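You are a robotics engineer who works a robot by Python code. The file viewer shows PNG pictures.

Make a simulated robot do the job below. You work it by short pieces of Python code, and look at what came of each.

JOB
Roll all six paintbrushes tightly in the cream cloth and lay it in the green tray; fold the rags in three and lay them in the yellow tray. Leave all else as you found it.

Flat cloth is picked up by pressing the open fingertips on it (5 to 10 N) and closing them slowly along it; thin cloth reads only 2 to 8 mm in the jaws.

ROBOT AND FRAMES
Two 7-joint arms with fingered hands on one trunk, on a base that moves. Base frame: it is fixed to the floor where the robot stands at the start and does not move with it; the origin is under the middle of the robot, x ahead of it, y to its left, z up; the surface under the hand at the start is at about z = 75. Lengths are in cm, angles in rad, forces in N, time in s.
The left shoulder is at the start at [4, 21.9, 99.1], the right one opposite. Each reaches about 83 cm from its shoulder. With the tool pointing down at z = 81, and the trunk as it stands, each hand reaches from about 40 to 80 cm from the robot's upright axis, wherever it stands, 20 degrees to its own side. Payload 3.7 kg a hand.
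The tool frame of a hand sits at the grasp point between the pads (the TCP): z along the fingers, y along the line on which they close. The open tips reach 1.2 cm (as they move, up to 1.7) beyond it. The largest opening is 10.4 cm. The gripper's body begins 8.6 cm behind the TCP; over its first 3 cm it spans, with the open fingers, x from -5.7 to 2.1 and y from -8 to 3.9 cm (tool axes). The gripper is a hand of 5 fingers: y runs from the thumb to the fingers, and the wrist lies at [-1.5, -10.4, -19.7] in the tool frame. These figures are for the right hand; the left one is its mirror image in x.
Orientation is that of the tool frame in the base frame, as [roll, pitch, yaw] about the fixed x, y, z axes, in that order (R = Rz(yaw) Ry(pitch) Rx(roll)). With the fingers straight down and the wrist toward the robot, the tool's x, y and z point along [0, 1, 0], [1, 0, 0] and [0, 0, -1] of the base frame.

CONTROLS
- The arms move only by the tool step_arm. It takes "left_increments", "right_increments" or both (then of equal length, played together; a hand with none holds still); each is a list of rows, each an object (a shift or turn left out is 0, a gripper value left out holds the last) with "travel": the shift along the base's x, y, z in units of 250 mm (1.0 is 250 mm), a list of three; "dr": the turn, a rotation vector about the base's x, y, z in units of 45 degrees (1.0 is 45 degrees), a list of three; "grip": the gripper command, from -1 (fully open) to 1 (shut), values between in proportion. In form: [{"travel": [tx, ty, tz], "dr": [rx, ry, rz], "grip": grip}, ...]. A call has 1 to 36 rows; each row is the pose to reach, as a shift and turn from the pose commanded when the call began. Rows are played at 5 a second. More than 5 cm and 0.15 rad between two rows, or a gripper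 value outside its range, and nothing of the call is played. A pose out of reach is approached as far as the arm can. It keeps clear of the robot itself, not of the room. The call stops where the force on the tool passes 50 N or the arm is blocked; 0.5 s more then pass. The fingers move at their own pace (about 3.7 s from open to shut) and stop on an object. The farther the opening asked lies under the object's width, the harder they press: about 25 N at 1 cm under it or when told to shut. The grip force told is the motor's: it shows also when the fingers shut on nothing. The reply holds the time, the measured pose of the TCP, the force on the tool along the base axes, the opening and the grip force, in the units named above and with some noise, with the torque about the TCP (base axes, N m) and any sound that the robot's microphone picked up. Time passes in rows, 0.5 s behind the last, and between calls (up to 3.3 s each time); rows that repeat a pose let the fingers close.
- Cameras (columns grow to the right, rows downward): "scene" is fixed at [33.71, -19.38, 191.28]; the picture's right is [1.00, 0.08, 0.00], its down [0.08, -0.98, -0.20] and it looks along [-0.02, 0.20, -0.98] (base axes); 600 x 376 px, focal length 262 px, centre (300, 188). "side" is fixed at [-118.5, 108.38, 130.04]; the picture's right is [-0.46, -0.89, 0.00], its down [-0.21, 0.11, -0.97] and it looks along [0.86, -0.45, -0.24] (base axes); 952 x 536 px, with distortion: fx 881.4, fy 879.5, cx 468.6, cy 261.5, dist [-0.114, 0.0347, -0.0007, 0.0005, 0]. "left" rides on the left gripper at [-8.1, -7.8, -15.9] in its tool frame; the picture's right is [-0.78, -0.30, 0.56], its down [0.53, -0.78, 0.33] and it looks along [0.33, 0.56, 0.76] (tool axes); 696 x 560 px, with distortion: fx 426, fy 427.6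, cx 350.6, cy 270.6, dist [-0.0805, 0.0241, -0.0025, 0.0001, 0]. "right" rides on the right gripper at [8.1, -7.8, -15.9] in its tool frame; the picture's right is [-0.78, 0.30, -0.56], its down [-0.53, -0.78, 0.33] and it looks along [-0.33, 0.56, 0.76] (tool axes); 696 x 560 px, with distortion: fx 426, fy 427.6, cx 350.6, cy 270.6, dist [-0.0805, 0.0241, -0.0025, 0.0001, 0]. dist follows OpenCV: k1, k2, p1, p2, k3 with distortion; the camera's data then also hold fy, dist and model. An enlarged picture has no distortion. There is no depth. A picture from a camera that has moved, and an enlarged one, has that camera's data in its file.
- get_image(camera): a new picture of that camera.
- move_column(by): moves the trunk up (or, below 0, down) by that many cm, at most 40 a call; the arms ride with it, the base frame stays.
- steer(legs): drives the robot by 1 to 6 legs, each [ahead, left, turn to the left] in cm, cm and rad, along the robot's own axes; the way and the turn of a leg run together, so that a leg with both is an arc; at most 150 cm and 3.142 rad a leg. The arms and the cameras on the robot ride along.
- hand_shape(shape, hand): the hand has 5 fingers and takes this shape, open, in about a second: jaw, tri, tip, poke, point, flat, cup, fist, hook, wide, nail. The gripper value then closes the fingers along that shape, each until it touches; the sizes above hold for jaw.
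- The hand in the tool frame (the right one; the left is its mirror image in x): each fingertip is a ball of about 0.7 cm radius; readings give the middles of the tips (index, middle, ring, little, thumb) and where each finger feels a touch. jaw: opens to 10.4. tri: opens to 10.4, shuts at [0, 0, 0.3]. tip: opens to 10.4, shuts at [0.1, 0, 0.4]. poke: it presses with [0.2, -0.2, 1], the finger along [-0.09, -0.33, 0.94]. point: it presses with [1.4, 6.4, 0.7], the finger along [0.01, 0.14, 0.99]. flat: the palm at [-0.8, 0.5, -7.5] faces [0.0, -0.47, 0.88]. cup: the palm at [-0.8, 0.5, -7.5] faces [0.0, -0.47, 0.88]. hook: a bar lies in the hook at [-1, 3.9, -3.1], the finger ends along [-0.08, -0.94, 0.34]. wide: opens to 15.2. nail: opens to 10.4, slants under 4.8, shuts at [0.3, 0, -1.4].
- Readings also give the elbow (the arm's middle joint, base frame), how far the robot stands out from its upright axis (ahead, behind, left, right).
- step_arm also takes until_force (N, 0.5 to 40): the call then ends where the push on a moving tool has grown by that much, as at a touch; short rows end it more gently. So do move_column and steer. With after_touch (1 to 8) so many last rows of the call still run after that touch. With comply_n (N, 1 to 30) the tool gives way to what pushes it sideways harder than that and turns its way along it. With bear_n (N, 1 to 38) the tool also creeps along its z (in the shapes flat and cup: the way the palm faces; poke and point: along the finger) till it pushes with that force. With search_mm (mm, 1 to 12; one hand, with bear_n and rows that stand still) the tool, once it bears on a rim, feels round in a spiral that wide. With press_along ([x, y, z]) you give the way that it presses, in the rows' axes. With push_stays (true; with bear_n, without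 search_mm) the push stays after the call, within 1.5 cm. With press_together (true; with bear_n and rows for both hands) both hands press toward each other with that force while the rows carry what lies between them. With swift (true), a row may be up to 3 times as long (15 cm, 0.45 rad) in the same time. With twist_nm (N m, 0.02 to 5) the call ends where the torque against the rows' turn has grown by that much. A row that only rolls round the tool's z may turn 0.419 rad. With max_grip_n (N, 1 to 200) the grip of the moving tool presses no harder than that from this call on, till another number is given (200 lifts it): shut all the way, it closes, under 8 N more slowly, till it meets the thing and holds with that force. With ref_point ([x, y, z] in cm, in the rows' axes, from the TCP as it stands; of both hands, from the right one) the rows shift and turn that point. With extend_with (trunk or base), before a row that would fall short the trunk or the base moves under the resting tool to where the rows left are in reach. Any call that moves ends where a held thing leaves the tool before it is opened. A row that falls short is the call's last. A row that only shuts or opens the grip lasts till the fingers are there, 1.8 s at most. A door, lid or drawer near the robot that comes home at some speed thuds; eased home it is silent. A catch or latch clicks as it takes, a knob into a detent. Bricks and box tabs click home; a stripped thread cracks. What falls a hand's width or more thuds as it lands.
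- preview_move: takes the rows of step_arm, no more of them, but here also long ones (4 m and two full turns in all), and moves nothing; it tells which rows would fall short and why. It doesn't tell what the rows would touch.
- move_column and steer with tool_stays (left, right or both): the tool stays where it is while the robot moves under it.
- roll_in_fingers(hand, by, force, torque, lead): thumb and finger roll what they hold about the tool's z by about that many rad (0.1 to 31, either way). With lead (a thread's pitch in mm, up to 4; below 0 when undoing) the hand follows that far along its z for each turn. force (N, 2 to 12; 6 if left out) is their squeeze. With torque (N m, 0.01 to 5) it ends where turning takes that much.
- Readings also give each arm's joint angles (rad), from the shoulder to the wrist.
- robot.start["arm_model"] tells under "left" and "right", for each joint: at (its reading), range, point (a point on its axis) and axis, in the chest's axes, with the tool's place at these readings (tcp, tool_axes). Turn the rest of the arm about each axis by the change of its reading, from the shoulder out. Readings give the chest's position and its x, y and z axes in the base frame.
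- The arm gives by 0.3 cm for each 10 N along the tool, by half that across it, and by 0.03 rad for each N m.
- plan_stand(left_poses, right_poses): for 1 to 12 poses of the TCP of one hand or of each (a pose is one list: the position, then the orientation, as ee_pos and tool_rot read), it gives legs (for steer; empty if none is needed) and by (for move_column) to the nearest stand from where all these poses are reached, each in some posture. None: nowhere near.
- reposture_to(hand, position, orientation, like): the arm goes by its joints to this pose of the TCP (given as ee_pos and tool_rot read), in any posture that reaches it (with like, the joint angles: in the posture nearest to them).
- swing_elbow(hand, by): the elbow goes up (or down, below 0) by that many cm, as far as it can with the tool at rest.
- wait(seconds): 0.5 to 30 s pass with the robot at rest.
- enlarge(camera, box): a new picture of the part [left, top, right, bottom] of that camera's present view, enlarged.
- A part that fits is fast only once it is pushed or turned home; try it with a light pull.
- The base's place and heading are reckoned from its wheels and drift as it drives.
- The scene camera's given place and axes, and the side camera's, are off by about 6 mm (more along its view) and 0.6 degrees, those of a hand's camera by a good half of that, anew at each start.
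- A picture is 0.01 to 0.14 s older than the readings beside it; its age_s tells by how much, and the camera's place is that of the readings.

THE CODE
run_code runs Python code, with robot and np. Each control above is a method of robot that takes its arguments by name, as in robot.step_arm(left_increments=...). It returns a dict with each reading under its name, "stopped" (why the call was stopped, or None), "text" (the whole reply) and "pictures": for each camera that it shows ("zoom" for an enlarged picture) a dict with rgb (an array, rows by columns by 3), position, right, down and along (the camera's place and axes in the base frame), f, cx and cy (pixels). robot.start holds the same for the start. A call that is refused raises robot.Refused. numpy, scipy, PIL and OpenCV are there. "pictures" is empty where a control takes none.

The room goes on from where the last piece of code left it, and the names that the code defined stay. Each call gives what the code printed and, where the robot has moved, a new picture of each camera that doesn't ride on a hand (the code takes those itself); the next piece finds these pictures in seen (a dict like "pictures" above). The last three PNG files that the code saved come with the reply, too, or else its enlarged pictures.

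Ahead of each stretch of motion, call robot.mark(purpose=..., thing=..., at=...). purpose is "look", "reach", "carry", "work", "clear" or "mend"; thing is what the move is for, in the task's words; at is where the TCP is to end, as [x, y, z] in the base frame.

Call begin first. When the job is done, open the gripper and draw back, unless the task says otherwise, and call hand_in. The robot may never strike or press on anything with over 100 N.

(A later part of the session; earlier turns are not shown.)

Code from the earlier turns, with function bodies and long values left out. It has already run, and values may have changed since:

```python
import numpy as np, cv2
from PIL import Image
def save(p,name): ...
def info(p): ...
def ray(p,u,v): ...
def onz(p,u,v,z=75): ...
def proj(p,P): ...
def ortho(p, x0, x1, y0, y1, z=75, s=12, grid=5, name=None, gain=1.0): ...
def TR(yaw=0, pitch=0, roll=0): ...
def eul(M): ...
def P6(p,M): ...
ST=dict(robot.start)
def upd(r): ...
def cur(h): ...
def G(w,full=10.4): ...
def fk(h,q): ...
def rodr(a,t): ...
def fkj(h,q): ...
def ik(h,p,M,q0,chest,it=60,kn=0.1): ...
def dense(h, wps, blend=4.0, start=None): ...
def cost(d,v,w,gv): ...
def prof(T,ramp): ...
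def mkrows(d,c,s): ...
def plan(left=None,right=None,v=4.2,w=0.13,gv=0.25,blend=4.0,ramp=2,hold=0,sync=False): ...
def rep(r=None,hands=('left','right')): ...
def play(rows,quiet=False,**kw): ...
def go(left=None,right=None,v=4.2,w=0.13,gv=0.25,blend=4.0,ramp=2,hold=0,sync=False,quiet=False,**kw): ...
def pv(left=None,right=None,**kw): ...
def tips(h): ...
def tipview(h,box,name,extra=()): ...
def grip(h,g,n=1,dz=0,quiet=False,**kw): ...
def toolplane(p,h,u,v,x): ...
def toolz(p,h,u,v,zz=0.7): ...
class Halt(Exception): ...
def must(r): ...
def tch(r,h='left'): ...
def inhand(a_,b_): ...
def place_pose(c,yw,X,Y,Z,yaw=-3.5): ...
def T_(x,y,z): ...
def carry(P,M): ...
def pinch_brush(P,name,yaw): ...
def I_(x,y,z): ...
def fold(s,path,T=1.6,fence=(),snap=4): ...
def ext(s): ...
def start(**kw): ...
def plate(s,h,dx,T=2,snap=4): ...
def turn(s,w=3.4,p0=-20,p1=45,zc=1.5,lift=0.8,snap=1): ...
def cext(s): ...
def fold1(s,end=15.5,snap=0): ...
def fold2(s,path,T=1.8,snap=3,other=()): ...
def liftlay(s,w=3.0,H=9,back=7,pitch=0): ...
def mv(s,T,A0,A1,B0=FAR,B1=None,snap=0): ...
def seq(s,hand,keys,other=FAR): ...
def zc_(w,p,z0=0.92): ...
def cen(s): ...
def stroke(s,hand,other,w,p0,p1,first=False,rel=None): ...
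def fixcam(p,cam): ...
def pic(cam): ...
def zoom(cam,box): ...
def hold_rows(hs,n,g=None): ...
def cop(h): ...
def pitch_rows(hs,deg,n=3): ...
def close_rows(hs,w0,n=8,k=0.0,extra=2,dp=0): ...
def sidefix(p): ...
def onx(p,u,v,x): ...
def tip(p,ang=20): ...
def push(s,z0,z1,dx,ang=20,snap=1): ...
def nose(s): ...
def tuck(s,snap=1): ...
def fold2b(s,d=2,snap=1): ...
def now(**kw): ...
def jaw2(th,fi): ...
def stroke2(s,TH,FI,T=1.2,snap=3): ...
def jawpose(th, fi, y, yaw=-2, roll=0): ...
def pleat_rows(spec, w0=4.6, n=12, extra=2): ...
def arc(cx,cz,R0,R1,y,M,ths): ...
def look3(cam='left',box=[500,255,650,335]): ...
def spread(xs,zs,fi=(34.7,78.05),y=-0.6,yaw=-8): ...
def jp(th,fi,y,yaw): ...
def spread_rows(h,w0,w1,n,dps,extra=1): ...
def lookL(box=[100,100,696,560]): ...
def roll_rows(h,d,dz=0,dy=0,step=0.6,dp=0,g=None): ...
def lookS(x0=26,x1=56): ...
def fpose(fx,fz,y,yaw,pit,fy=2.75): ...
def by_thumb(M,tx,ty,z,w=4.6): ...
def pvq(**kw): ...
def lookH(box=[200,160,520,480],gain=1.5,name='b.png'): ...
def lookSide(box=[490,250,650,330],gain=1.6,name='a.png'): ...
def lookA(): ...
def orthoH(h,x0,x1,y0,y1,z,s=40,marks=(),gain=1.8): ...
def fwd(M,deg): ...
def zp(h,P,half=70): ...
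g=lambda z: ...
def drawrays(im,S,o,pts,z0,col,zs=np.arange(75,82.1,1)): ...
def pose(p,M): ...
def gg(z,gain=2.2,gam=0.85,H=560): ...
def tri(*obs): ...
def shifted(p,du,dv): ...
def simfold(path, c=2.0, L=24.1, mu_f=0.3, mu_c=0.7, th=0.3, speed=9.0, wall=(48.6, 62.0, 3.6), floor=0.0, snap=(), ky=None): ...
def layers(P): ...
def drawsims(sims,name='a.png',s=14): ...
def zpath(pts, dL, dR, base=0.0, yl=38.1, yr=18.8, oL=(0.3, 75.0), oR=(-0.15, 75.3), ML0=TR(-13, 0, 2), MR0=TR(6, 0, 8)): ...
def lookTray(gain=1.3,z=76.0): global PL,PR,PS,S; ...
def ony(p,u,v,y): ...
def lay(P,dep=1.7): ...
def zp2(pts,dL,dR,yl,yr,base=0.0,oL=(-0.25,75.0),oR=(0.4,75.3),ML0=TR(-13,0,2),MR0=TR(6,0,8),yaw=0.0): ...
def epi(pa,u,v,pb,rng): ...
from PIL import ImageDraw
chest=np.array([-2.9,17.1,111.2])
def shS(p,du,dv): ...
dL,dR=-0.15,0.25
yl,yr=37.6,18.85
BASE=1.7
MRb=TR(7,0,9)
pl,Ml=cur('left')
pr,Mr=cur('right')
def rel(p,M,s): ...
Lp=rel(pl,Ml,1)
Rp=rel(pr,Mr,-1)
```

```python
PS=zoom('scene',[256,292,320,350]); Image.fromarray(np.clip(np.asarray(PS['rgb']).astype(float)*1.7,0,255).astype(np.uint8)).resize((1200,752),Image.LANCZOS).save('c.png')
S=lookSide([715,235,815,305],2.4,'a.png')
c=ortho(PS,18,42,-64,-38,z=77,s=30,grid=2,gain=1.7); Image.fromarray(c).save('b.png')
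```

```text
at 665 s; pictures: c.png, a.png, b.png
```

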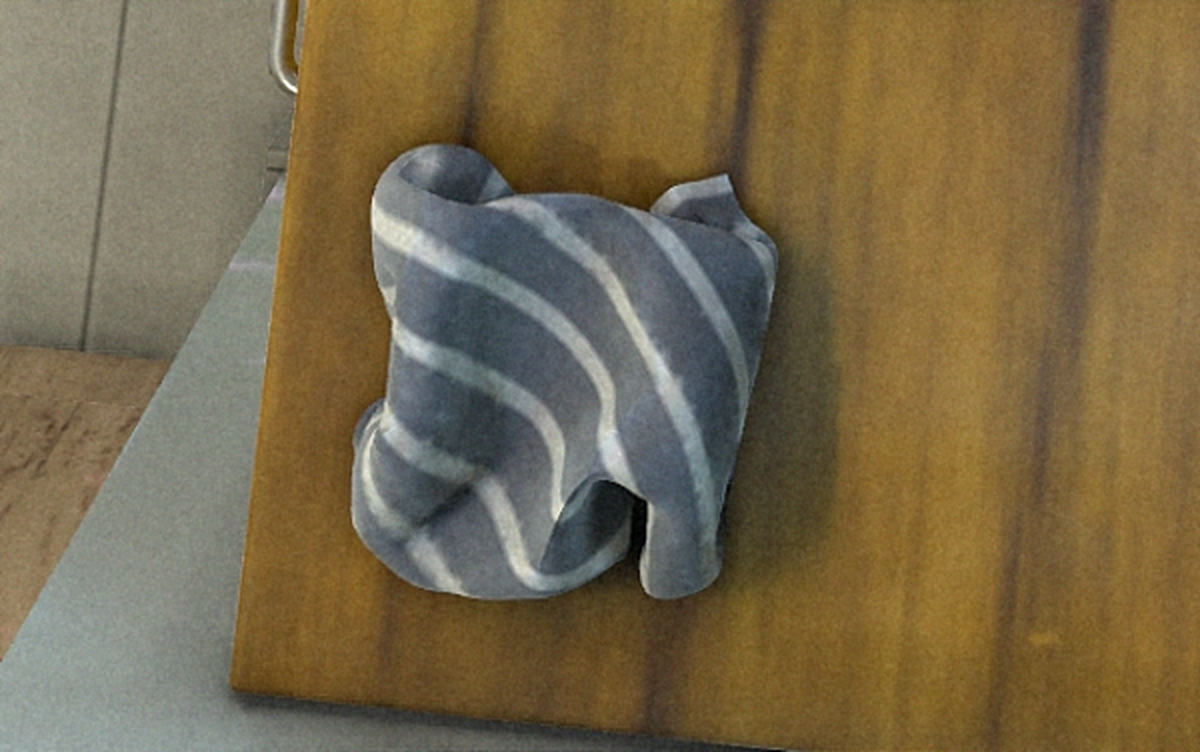

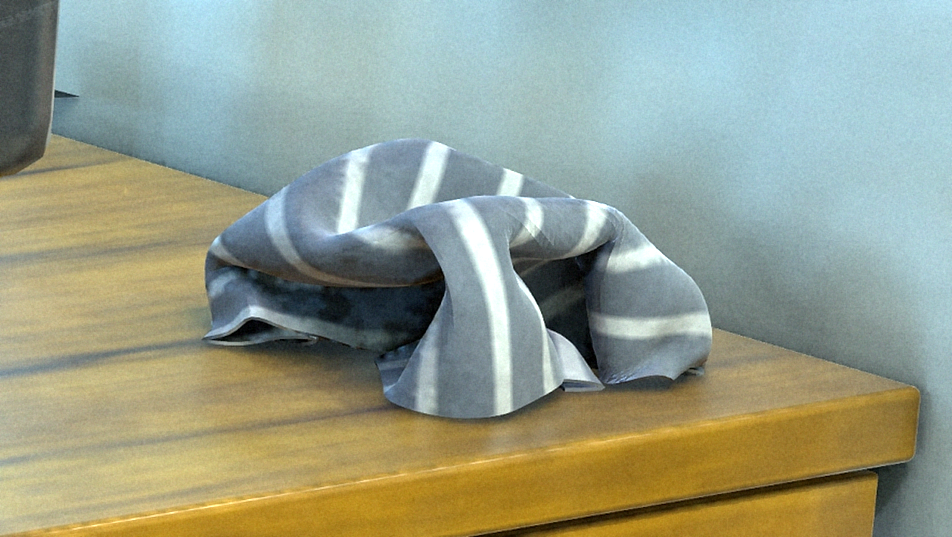

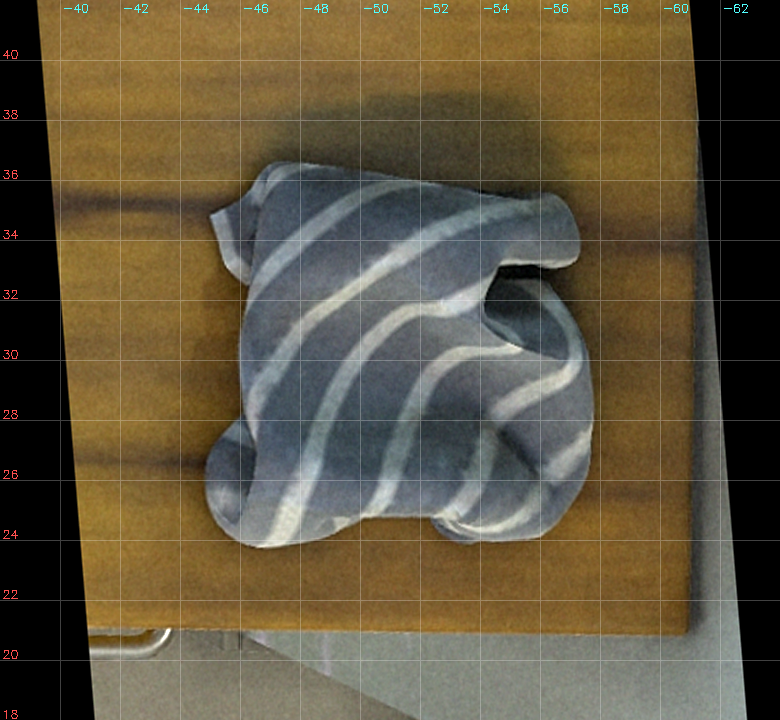

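```python
Ss=shifted(S,-2,1.5)
print('near ridge at stripe',tri((Ss,468,203),(PS,400/2,236/2)))
print('near ridge next',tri((Ss,531,202),(PS,412/2,345/2)))
print('near ridge next2',tri((Ss,595,206),(PS,400/2,440/2)))
print('dome',tri((Ss,440,143),(PS,680/2,400/2)),tri((Ss,362,150),(PS,705/2,290/2)))
q=np.array(ST['right_joint angles'])
for yw,p in ((0,(50,-10,93)),(-5,(35,-35,92)),(-8,(26,-46,89)),(-8,(25.5,-48.5,79))):
    q,e,m,pts=ik('right',p,TR(yw,0,0),q,chest,kn=0.02); print(yw,q.round(2),round(e,2),round(m,2),pts[3].round(0),pts[5].round(0))
Rp=[((50,-10,93),TR(0,0,4),G(3.7)),((33,-38,91),TR(-6,0,0),None),((26.5,-46.5,87),TR(-8,0,0),None)]
Lp=[((42,45,94),TR(-20,0,-60),G(3.5))]
print(pvq(right=Rp+[((25.5,-48.5,79),TR(-8,0,0),None)],left=Lp))
```

```text
near ridge at stripe (array([ 24.98, -46.65,  81.79]), array([0.26, 0.26]))
near ridge next (array([ 25.54, -49.84,  81.33]), array([0.35, 0.35]))
near ridge next2 (array([ 25.44, -52.59,  80.91]), array([0.32, 0.32]))
dome (array([ 32.82, -51.67,  81.36]), array([1.63, 1.63])) (array([ 33.26, -48.6 ,  81.39]), array([1.71, 1.71]))
0 [ 1.57  1.06 -1.52  1.89 -2.05  1.19 -2.23] 0.0 0.62 [ 18. -32. 111.] [ 40. -12. 113.]
-5 [ 1.19  1.84 -1.26  1.91 -1.64  0.85 -2.91] 0.0 0.09 [ -5. -36. 114.] [ 24. -36. 112.]
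-8 [ 1.79  2.04 -1.74  1.68 -1.51  0.97 -3.  ] 8.12 0.0 [-11. -34. 108.] [ 16. -46. 109.]
-8 [ 2.12  2.05 -2.18  1.48 -1.54  0.84 -3.  ] 12.14 0.0 [-10. -34. 103.] [ 15. -49.  99.]
22 rows: right hand would fall short: row 17, 18, 19, 20, 21, 22 (row 17: joint 7 at its end (1 is at the shoulder); short by 3.2 cm and 0.0 rad; another posture of the arm reaches the last pose; with extend_with the robot looks for a place from which the rows are in reach)
at 665 s; pictures: scene, side
```

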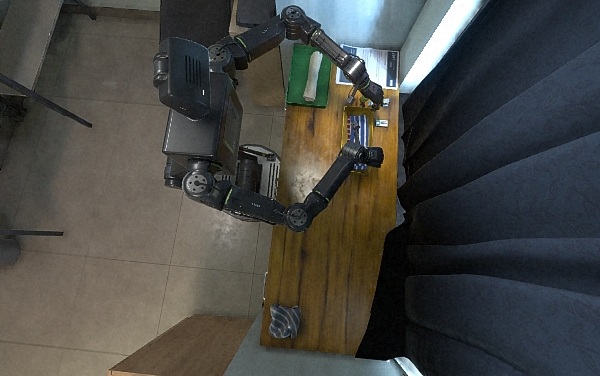

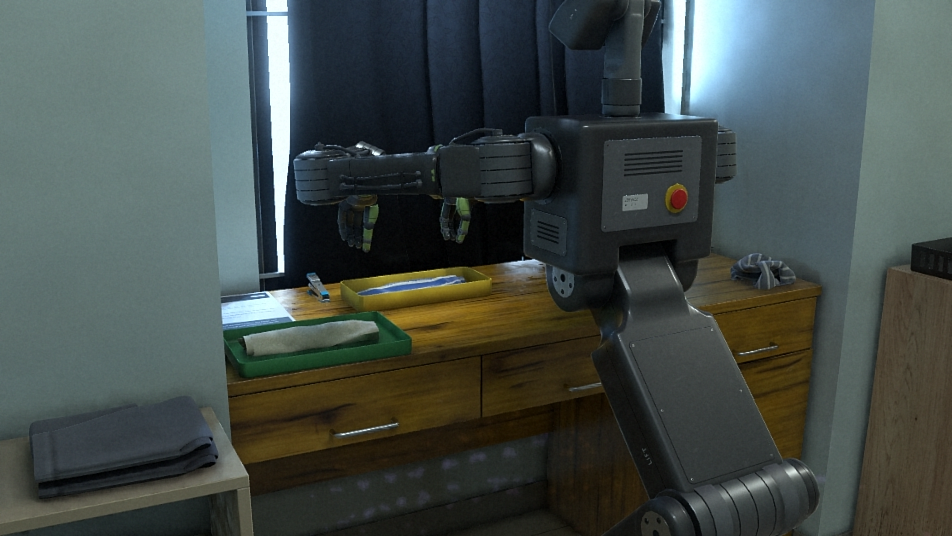

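```python
for yw in (-15,-22,-30,-38):
  for rl in (0,-12,-24):
    Rp=[((50,-10,93),TR(yw*0.3,0,4),G(3.7)),((33,-38,91),TR(yw*0.9,0,rl*0.7),None),((26.5,-46.5,87),TR(yw,0,rl),None)]
    print(yw,rl,pvq(right=Rp+[((25.3,-49,79.3),TR(yw,0,rl),None)])[:150])
```

```text
-15 0 22 rows: right hand would fall short: row 18, 19, 20, 21, 22 (row 18: joint 7 at its end (1 is at the shoulder); short by 0.7 cm and 0.0 rad; another 
-15 -12 22 rows: every row is in reach
-15 -24 22 rows: every row is in reach
-22 0 22 rows: right hand would fall short: row 20, 21, 22 (row 20: joint 7 at its end (1 is at the shoulder); short by 0.4 cm and 0.0 rad; another posture 
-22 -12 22 rows: every row is in reach
-22 -24 22 rows: every row is in reach
-30 0 22 rows: every row is in reach
-30 -12 22 rows: every row is in reach
-30 -24 22 rows: every row is in reach
-38 0 22 rows: every row is in reach
-38 -12 22 rows: every row is in reach
-38 -24 22 rows: every row is in reach
at 665 s; pictures: scene, side
```

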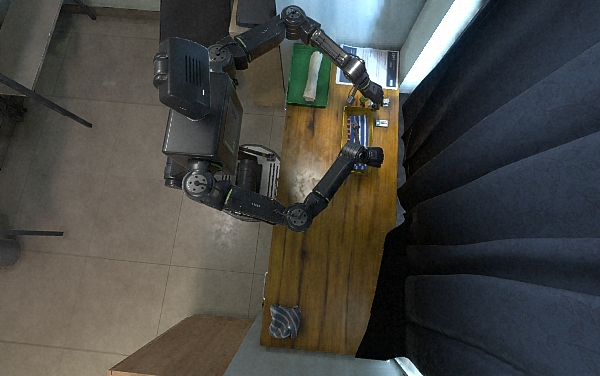

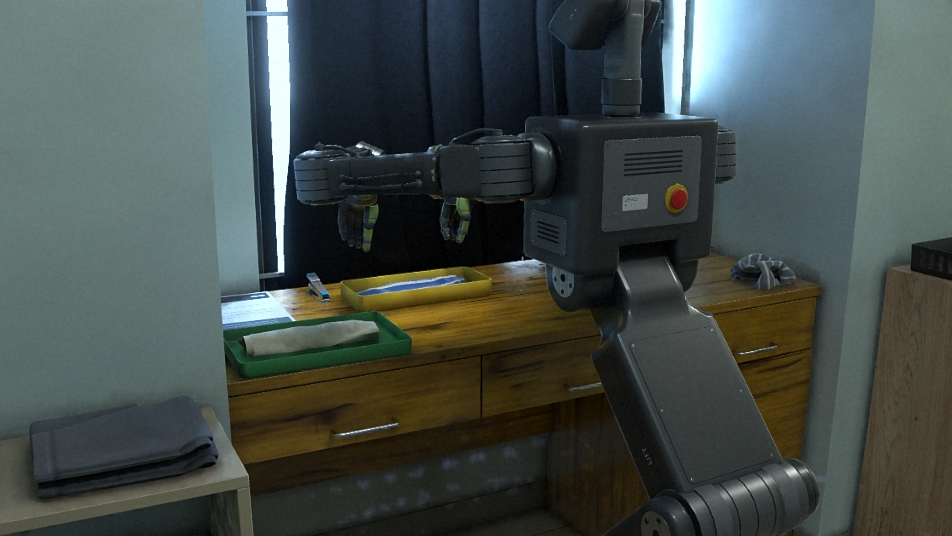

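```python
MG=TR(-20,-8,-15)
Rp=[((50,-10,93),TR(-6,0,2),G(4.0)),((33,-37,92),TR(-18,-5,-11),None),((25.6,-46.3,86.3),MG,None)]
Lp=[((50,43,92),TR(-18,0,-25),G(3.5)),((43,44,95),TR(-25,0,-70),None)]
s=pvq(right=Rp+[((25.3,-49,79.3),MG,None)],left=Lp); print(s)
if 'every row' in s:
    robot.mark(purpose='reach',thing='grey rag',at=[25.3,-49,79.5])
    go(right=Rp,left=Lp,v=4.2,blend=8,hold=1)
    PR=pic('right'); ZR=zoom('right',[160,220,440,500])
    Image.fromarray(np.clip(np.hstack([PR['rgb'],ZR['rgb'][:560]]).astype(float)*1.6,0,255).astype(np.uint8)).save('b.png')
    S=lookSide([700,215,830,305],2.4,'a.png')
```

```text
22 rows: every row is in reach
  | left joints allow a turn about the tool's z of: [1.222, -2.269]
  | right joints allow a turn about the tool's z of: [5.934, -0.175]
left t 670.1 p [43.02 44.03 94.99] ypr [-25.    0.1 -69.9] F [0.4, 0.2, -0.1] w 3.53 gf 0.2 q [ 0.94  1.19 -1.05  1.37  2.68 -1.18 -0.23] el [ 13.  68. 104.]
right t 670.1 p [ 25.65 -46.28  86.36] ypr [-20.1  -8.1 -14.7] F [0.4, -0.5, 0.6] w 4.03 gf 0.1 q [ 1.44  2.09 -1.75  1.98 -2.3   0.64 -2.55] el [-13. -33. 113.]
at 670 s; pictures: scene, side, b.png, a.png
```

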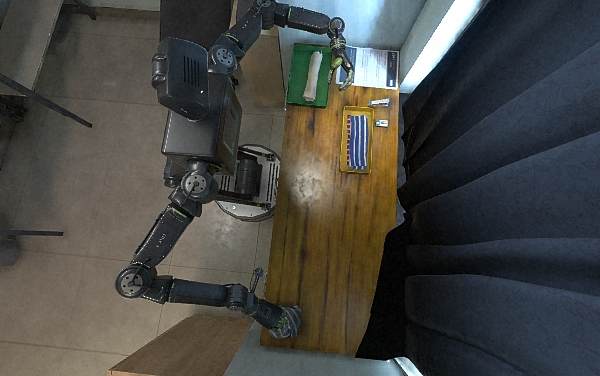

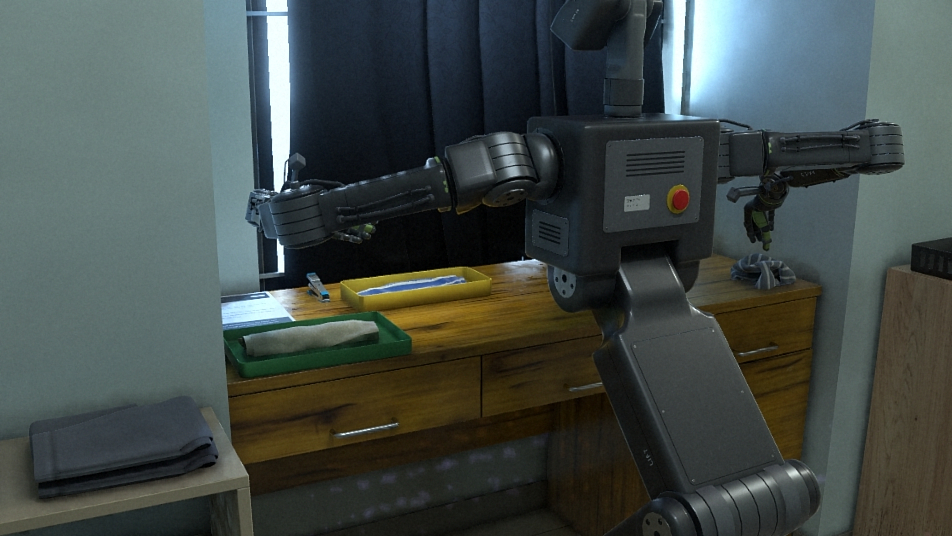

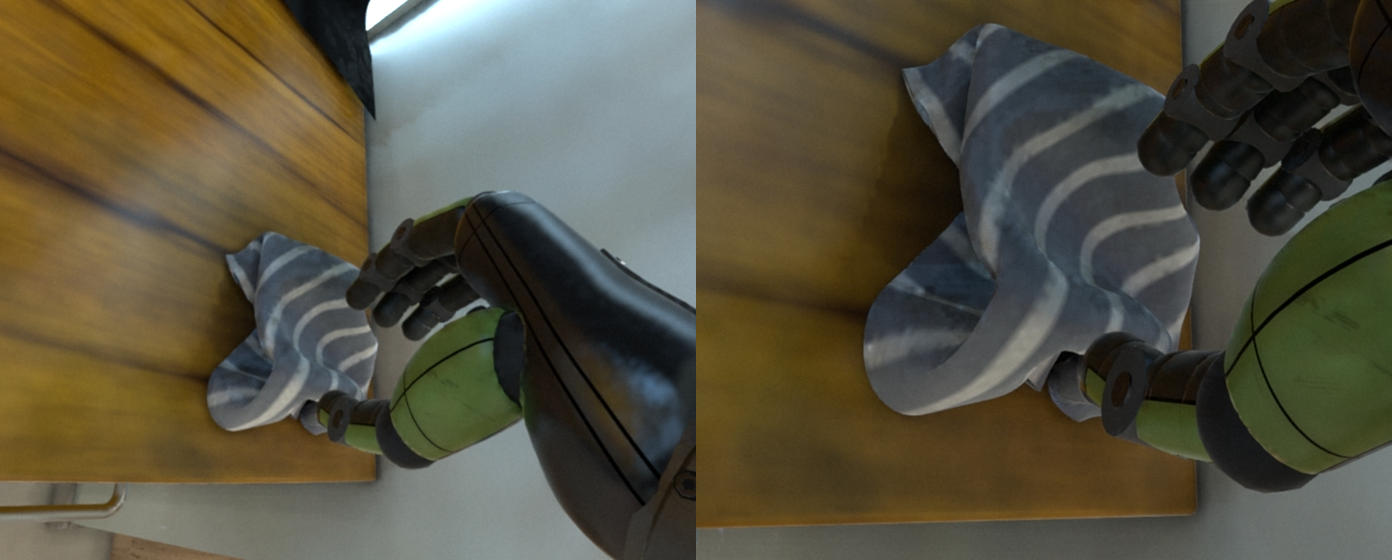

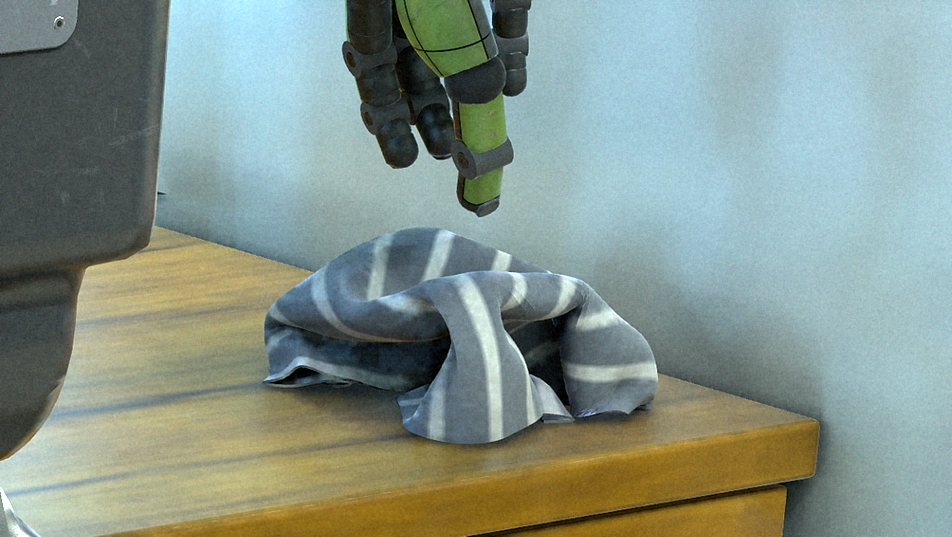

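```python
T=tips('right'); print(proj(S,T).round(0))
k=S['f']/881.4; uv=proj(S,T); du=np.mean([400-uv[0,0],478-uv[4,0]])/k; dv=np.mean([150-uv[0,1],195-uv[4,1]])/k; print(du,dv)
Ss=shifted(S,du,dv)
for a,b in [((465,278),(345,312)),((518,278),(422,308)),((570,281),(468,330)),((385,304),(335,235)),((490,442),(218,412))]:
    print(tri((Ss,*a),(ZR,*b)))
```

```text
[[420. 144.]
 [462. 133.]
 [501. 111.]
 [529.  75.]
 [497. 186.]]
-3.345496493557369 1.2705432026185122
(array([ 24.99, -47.11,  81.63]), array([0.11, 0.11]))
(array([ 25.69, -50.87,  81.06]), array([0.09, 0.09]))
(array([ 25.38, -53.51,  80.72]), array([0.06, 0.06]))
(array([ 27.92, -47.06,  80.24]), array([0.73, 0.73]))
(array([ 23.11, -47.57,  75.38]), array([0.14, 0.14]))
at 670 s; pictures: none, as the robot has not moved
```

```python
pG=np.array([25.4,-49.2,79.3])
go(right=[((25.1,-48.4,82.8),MG,None),(pG,MG,None)],v=2.0,blend=2,quiet=True,until_force=6)
rep(None,['right'])
ZR=zoom('right',[200,200,480,480]); S=lookSide([700,215,830,305],2.4,'a.png')
go(right=[(pG,MG,1.0)],gv=0.2,hold=4,max_grip_n=15)
ZR2=zoom('right',[200,200,480,480])
Image.fromarray(np.clip(np.hstack([ZR['rgb'],ZR2['rgb']]).astype(float)*1.8,0,255).astype(np.uint8)).save('b.png')
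S=lookSide([700,215,830,305],2.4,'c.png')
```

```text
right t 673.6 p [ 25.36 -49.21  79.28] ypr [-20.   -7.9 -15.1] F [0.3, -0.5, 0.4] w 4.03 gf 0.2 q [ 1.52  2.   -2.01  1.79 -2.48  0.45 -2.42] el [-11. -35. 111.]
  | right joints allow a turn about the tool's z of: [5.76, -0.175]
right t 676.4 p [ 25.34 -49.18  79.3 ] ypr [-20.   -7.9 -15. ] F [0.4, -0.4, 0.6] w 0.83 gf 14.7 q [ 1.52  2.   -2.01  1.8  -2.48  0.45 -2.42] el [-11. -35. 111.]
at 676 s; pictures: scene, side, a.png, b.png, c.png
```

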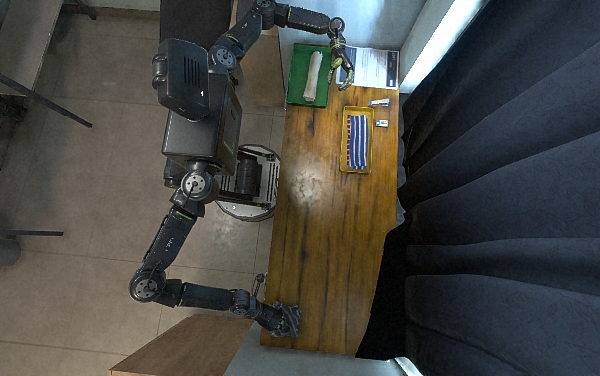

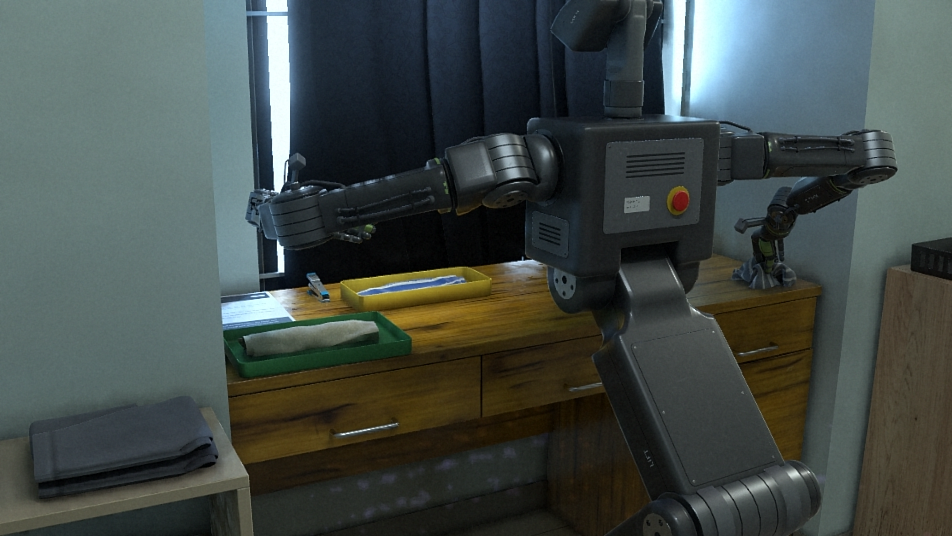

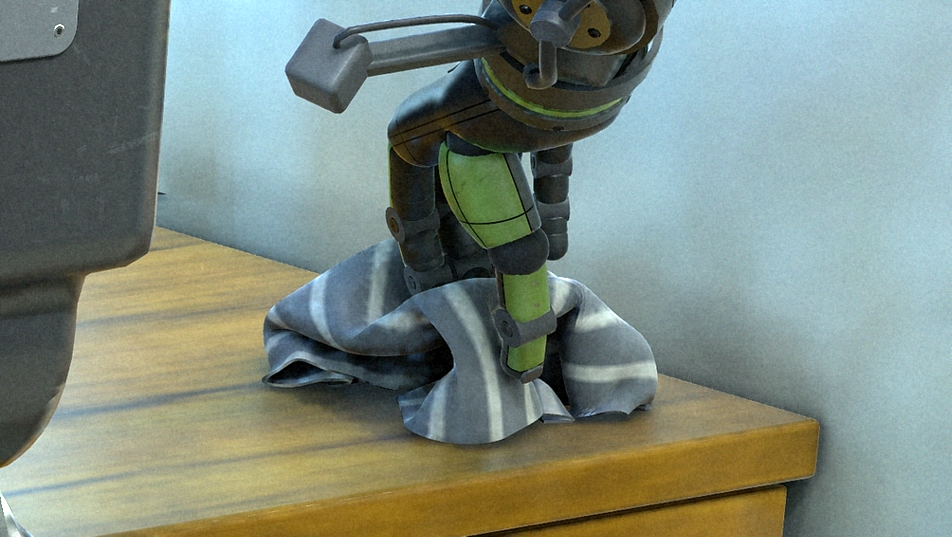

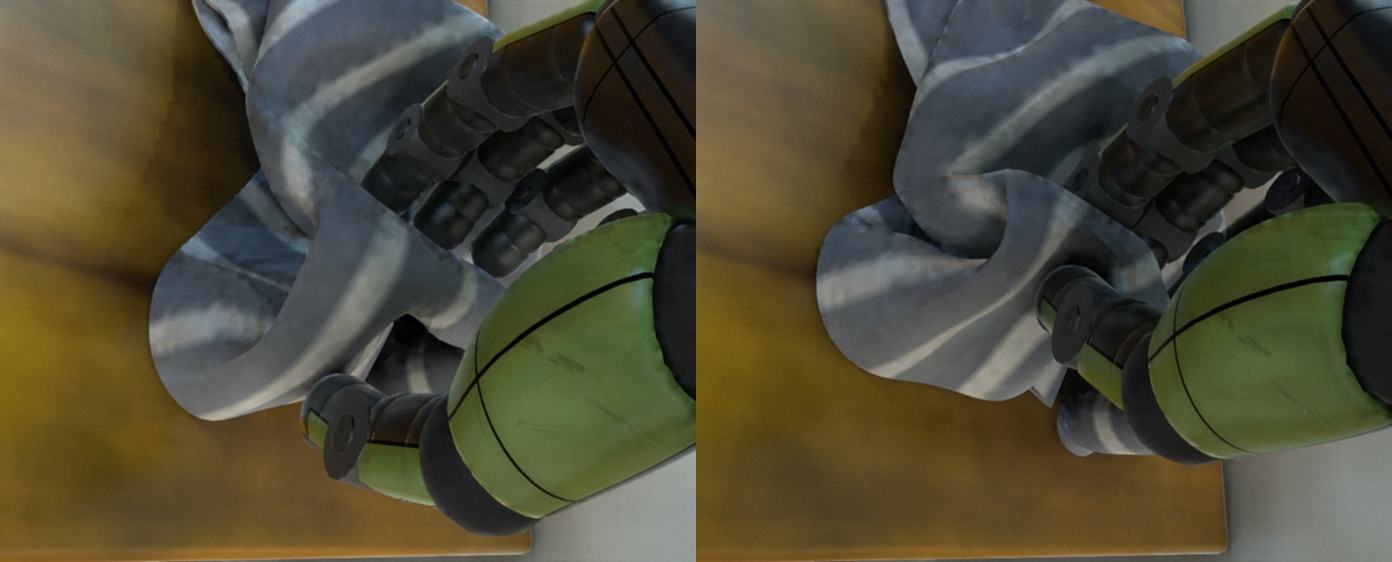

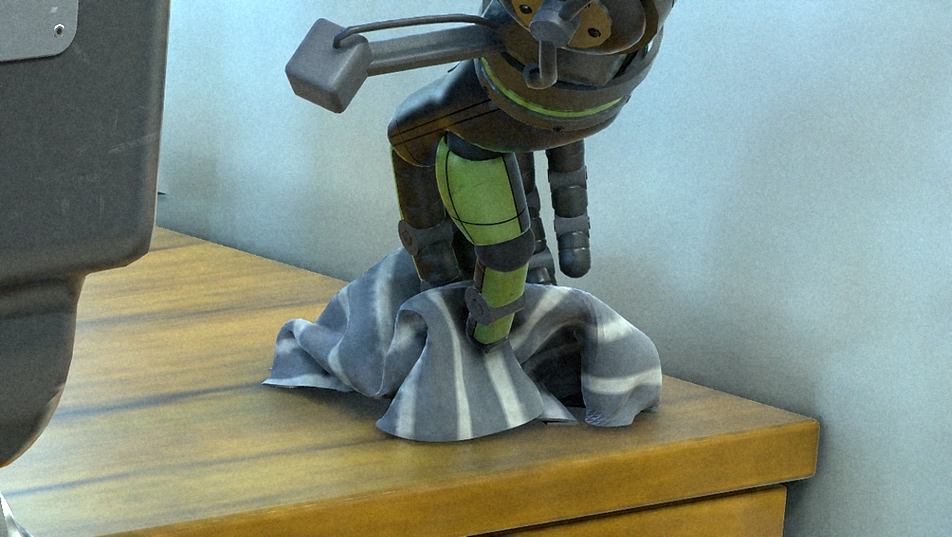

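```python
Rp=[((27,-47,92),TR(-20,-6,-14),None),((34,-30,104),TR(-15,-2,-8),None),((40,0,106),TR(5,0,0),None),((39.5,24,106),TR(20,0,0),None)]
s=pvq(right=Rp); print(s)
if 'every row' in s:
    robot.mark(purpose='carry',thing='grey rag',at=[39.5,24,106])
    go(right=Rp,v=3.8,blend=8,hold=5,ramp=3)
    S=lookSide([380,150,560,300],1.9,'a.png')
    PL=pic('left'); PR=pic('right')
    Image.fromarray(np.clip(np.asarray(PL['rgb']).astype(float)*1.5,0,255).astype(np.uint8)).save('b.png')
    Image.fromarray(np.clip(np.asarray(PR['rgb']).astype(float)*1.5,0,255).astype(np.uint8)).save('c.png')
```

```text
24 rows: every row is in reach
  | right joints allow a turn about the tool's z of: [1.745, -0.873]
right t 683.6 p [ 39.5   23.99 106.03] ypr [20.  -0.1 -0.1] F [0.3, -0.5, 0.3] w 0.47 gf 15.3 q [ 1.76  0.2  -1.28  1.84 -1.93  1.65 -1.9 ] el [ 32.  -9. 118.]
at 684 s; pictures: scene, side, a.png, b.png, c.png
```

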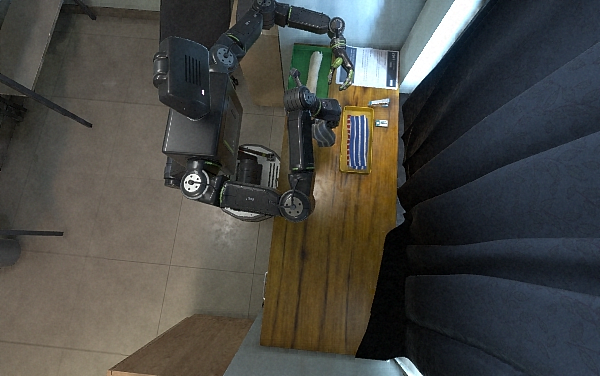

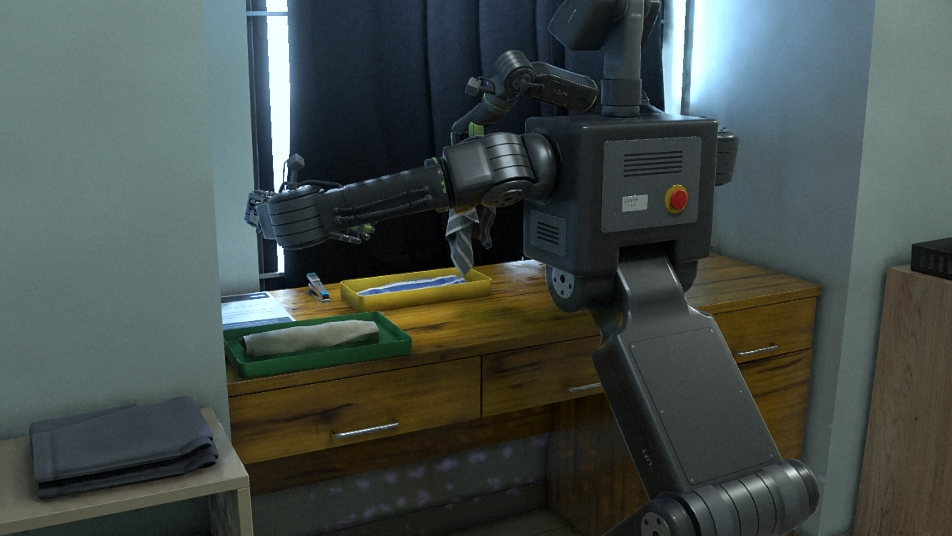

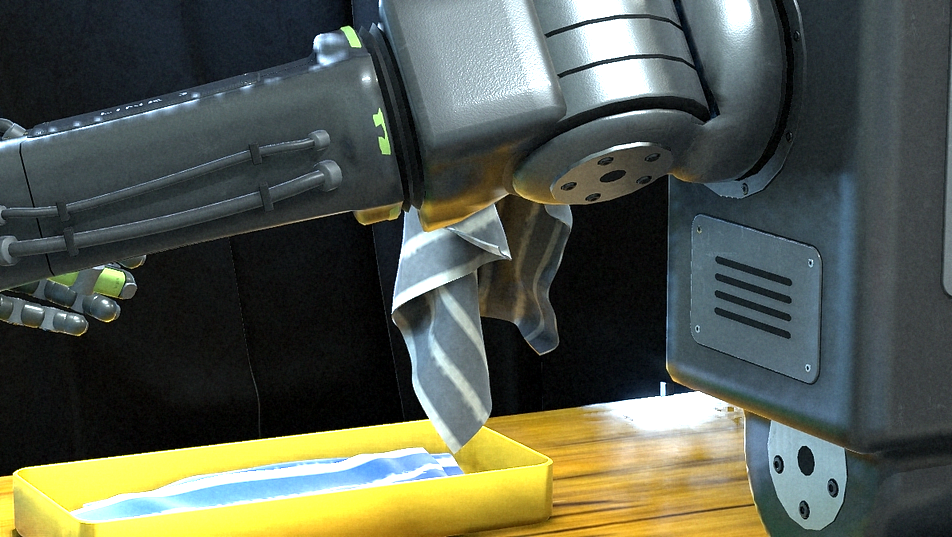

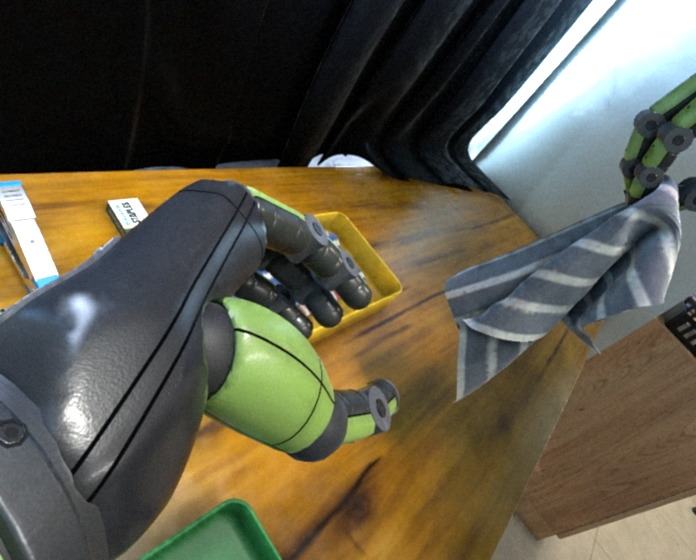

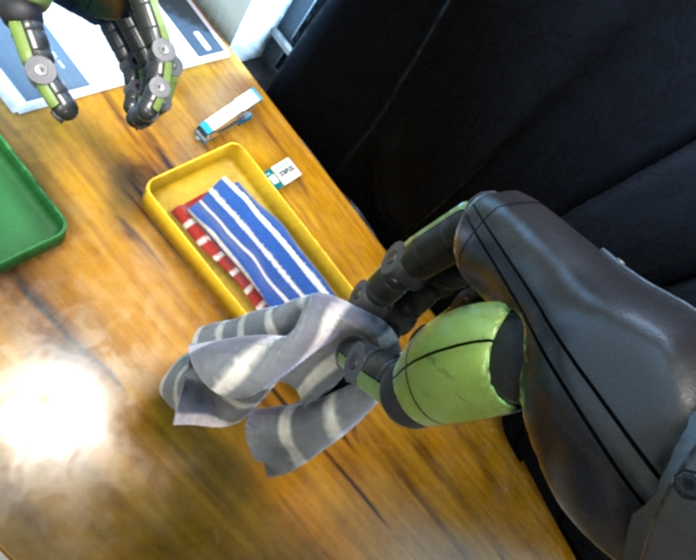

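```python
S=lookSide([425,195,505,290],1.9,'a.png')
ZL=zoom('left',[420,170,696,420]); ZR=zoom('right',[140,270,420,500])
Image.fromarray(np.clip(np.asarray(ZL['rgb']).astype(float)*1.6,0,255).astype(np.uint8)).save('b.png')
Image.fromarray(np.clip(np.asarray(ZR['rgb']).astype(float)*1.4,0,255).astype(np.uint8)).save('c.png')
```

```text
at 686 s; pictures: a.png, b.png, c.png
```

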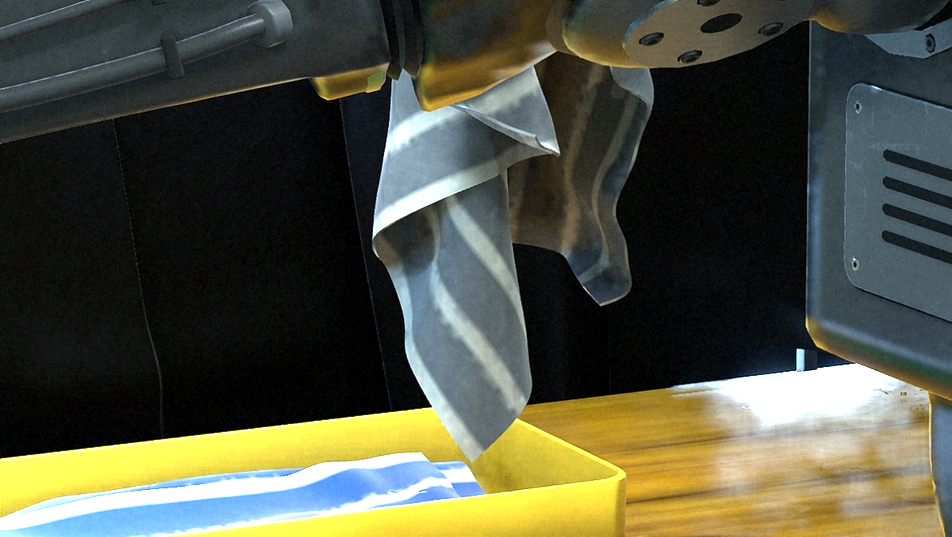

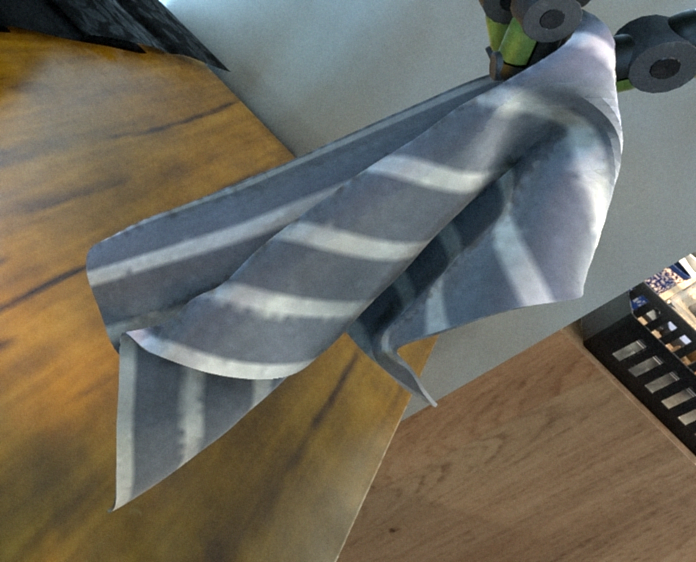

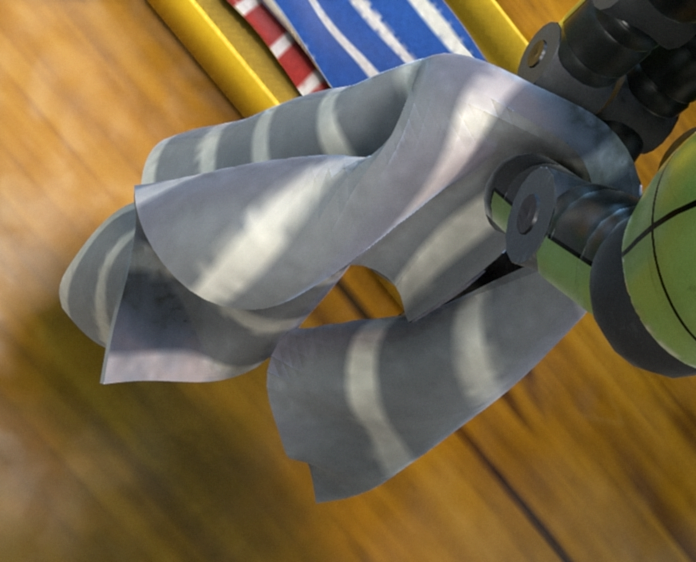

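```python
Ss=shifted(S,-3,-1)
print('corner',tri((Ss,471,461),(ZL,113,511)))
print('s2 end',tri((Ss,521,411),(ZL,187,459)))
im=Image.fromarray(np.clip(np.asarray(ZL['rgb']).astype(float)*1.5,0,255).astype(np.uint8)); dr=ImageDraw.Draw(im)
for (u,v,c) in [(471,461,'red'),(435,410,'yellow'),(406,350,'cyan'),(402,305,'magenta'),(373,241,'lime'),(521,411,'orange')]:
    P,uv=epi(Ss,u,v,ZL,np.arange(170,195,1.0))
    for q,w in zip(P,uv):
        dr.ellipse([w[0]-2,w[1]-2,w[0]+2,w[1]+2],fill=c)
        if 0<w[0]<300 and 200<w[1]<560: dr.text((w[0]+4,w[1]-4),'%.1f'%q[0],fill=c)
im.crop((20,200,380,560)).resize((900,900),Image.LANCZOS).save('b.png')
print('top corner',tri((Ss,559,154),(ZL,437,405)),tri((shifted(S,-2,1.5),559,154),(ZR,102,383)))
```

```text
corner (array([35.76, 26.77, 84.13]), array([0.13, 0.13]))
s2 end (array([35.52, 24.54, 86.34]), array([0.72, 0.72]))
top corner (array([32.74, 24.86, 95.99]), array([0.26, 0.26])) (array([33.42, 25.36, 96.16]), array([0.49, 0.49]))
at 686 s; pictures: b.png
```

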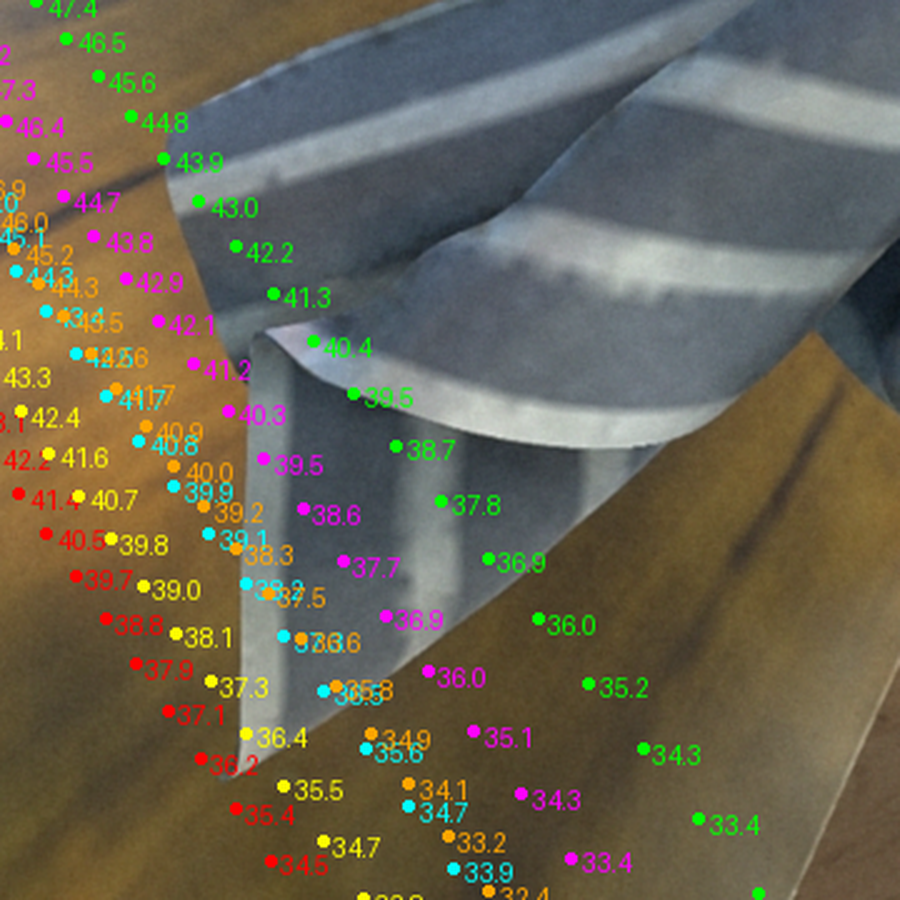

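```python
def epix(pa,u,v,pb,poly,rng=np.arange(168,197,0.02)):
    P,uv=epi(pa,u,v,pb,rng); poly=np.array(poly,float)
    d=np.concatenate([np.linspace(a,b,60) for a,b in zip(poly[:-1],poly[1:])])
    D=np.linalg.norm(uv[:,None]-d[None],axis=2); i,j=np.unravel_index(D.argmin(),D.shape); return P[i].round(2),round(D[i,j],1)
edge=[(113,511),(117,480),(117,430),(120,370),(122,335)]
for a in [(471,461),(452,436),(435,410),(406,350),(402,305)]: print('edge',epix(Ss,*a,ZL,edge))
s2=[(186,462),(192,440),(193,400),(192,372)]
for a in [(521,411),(500,383),(472,345),(445,305),(436,265)]: print('s2',epix(Ss,*a,ZL,s2))
print('lobe',epix(Ss,373,241,ZL,[(128,333),(160,358),(210,374)]))
print('ZR low',proj(ZR,[[35.76,26.77,84.13],[38.2,28,88.5],[35.5,24.5,86.3]]))
```

```text
edge (array([35.75, 26.85, 84.03]), np.float64(6.2))
edge (array([36.01, 27.5 , 84.99]), np.float64(0.2))
edge (array([36.57, 27.9 , 85.88]), np.float64(0.1))
edge (array([38.29, 28.2 , 87.78]), np.float64(0.3))
edge (array([39.85, 27.56, 89.08]), np.float64(0.3))
s2 (array([35.46, 24.96, 85.75]), np.float64(32.6))
s2 (array([35.61, 25.74, 86.85]), np.float64(20.1))
s2 (array([35.84, 26.77, 88.33]), np.float64(1.7))
s2 (array([36.57, 27.49, 89.74]), np.float64(0.3))
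s2 (array([37.97, 27.13, 90.91]), np.float64(0.1))
lobe (array([39.44, 28.95, 91.7 ]), np.float64(0.1))
ZR low [[ 46.59 327.89]
 [113.46 227.76]
 [102.68 380.56]]
at 686 s; pictures: none, as the robot has not moved
```

```python
ML=TR(-42,0,-106); Rp=[((39.8,25,112),TR(20,0,0),None)]; Lp=[((41.3,33.5,91.2),ML,None)]
print(pvq(right=Rp,left=Lp+[((36.5,28.2,93.1),ML,None)]))
robot.mark(purpose='reach',thing='corner of the grey rag',at=[36.5,28.2,93.1])
go(left=Lp,right=Rp,v=2.6,w=0.11,hold=3)
S=lookSide([410,200,510,280],1.8,'a.png')
ZL=zoom('left',[300,200,620,460]); Image.fromarray(np.clip(np.asarray(ZL['rgb']).astype(float)*1.6,0,255).astype(np.uint8)).save('b.png')
PR=pic('right');Image.fromarray(np.clip(np.asarray(PR['rgb']).astype(float)*1.4,0,255).astype(np.uint8)).save('c.png')
```

```text
10 rows: every row is in reach
  | left joints allow a turn about the tool's z of: [0.873, -1.571]
  | right joints allow a turn about the tool's z of: [1.396, -0.873]
left t 689.2 p [41.28 33.34 91.3 ] ypr [ -42.     0.2 -105.8] F [0.7, 0.8, -0.7] w 3.53 gf 0.0 q [ 0.6   0.64 -0.62  1.1   2.62 -1.53  0.  ] el [17. 57. 90.]
right t 689.2 p [ 39.83  24.99 111.96] ypr [20.  -0.2  0. ] F [0.5, -0.1, 0.4] w 0.47 gf 14.9 q [ 1.91  0.15 -1.25  1.69 -1.8   1.66 -1.97] el [ 31.  -8. 122.]
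at 690 s; pictures: scene, side, a.png, b.png, c.png
```

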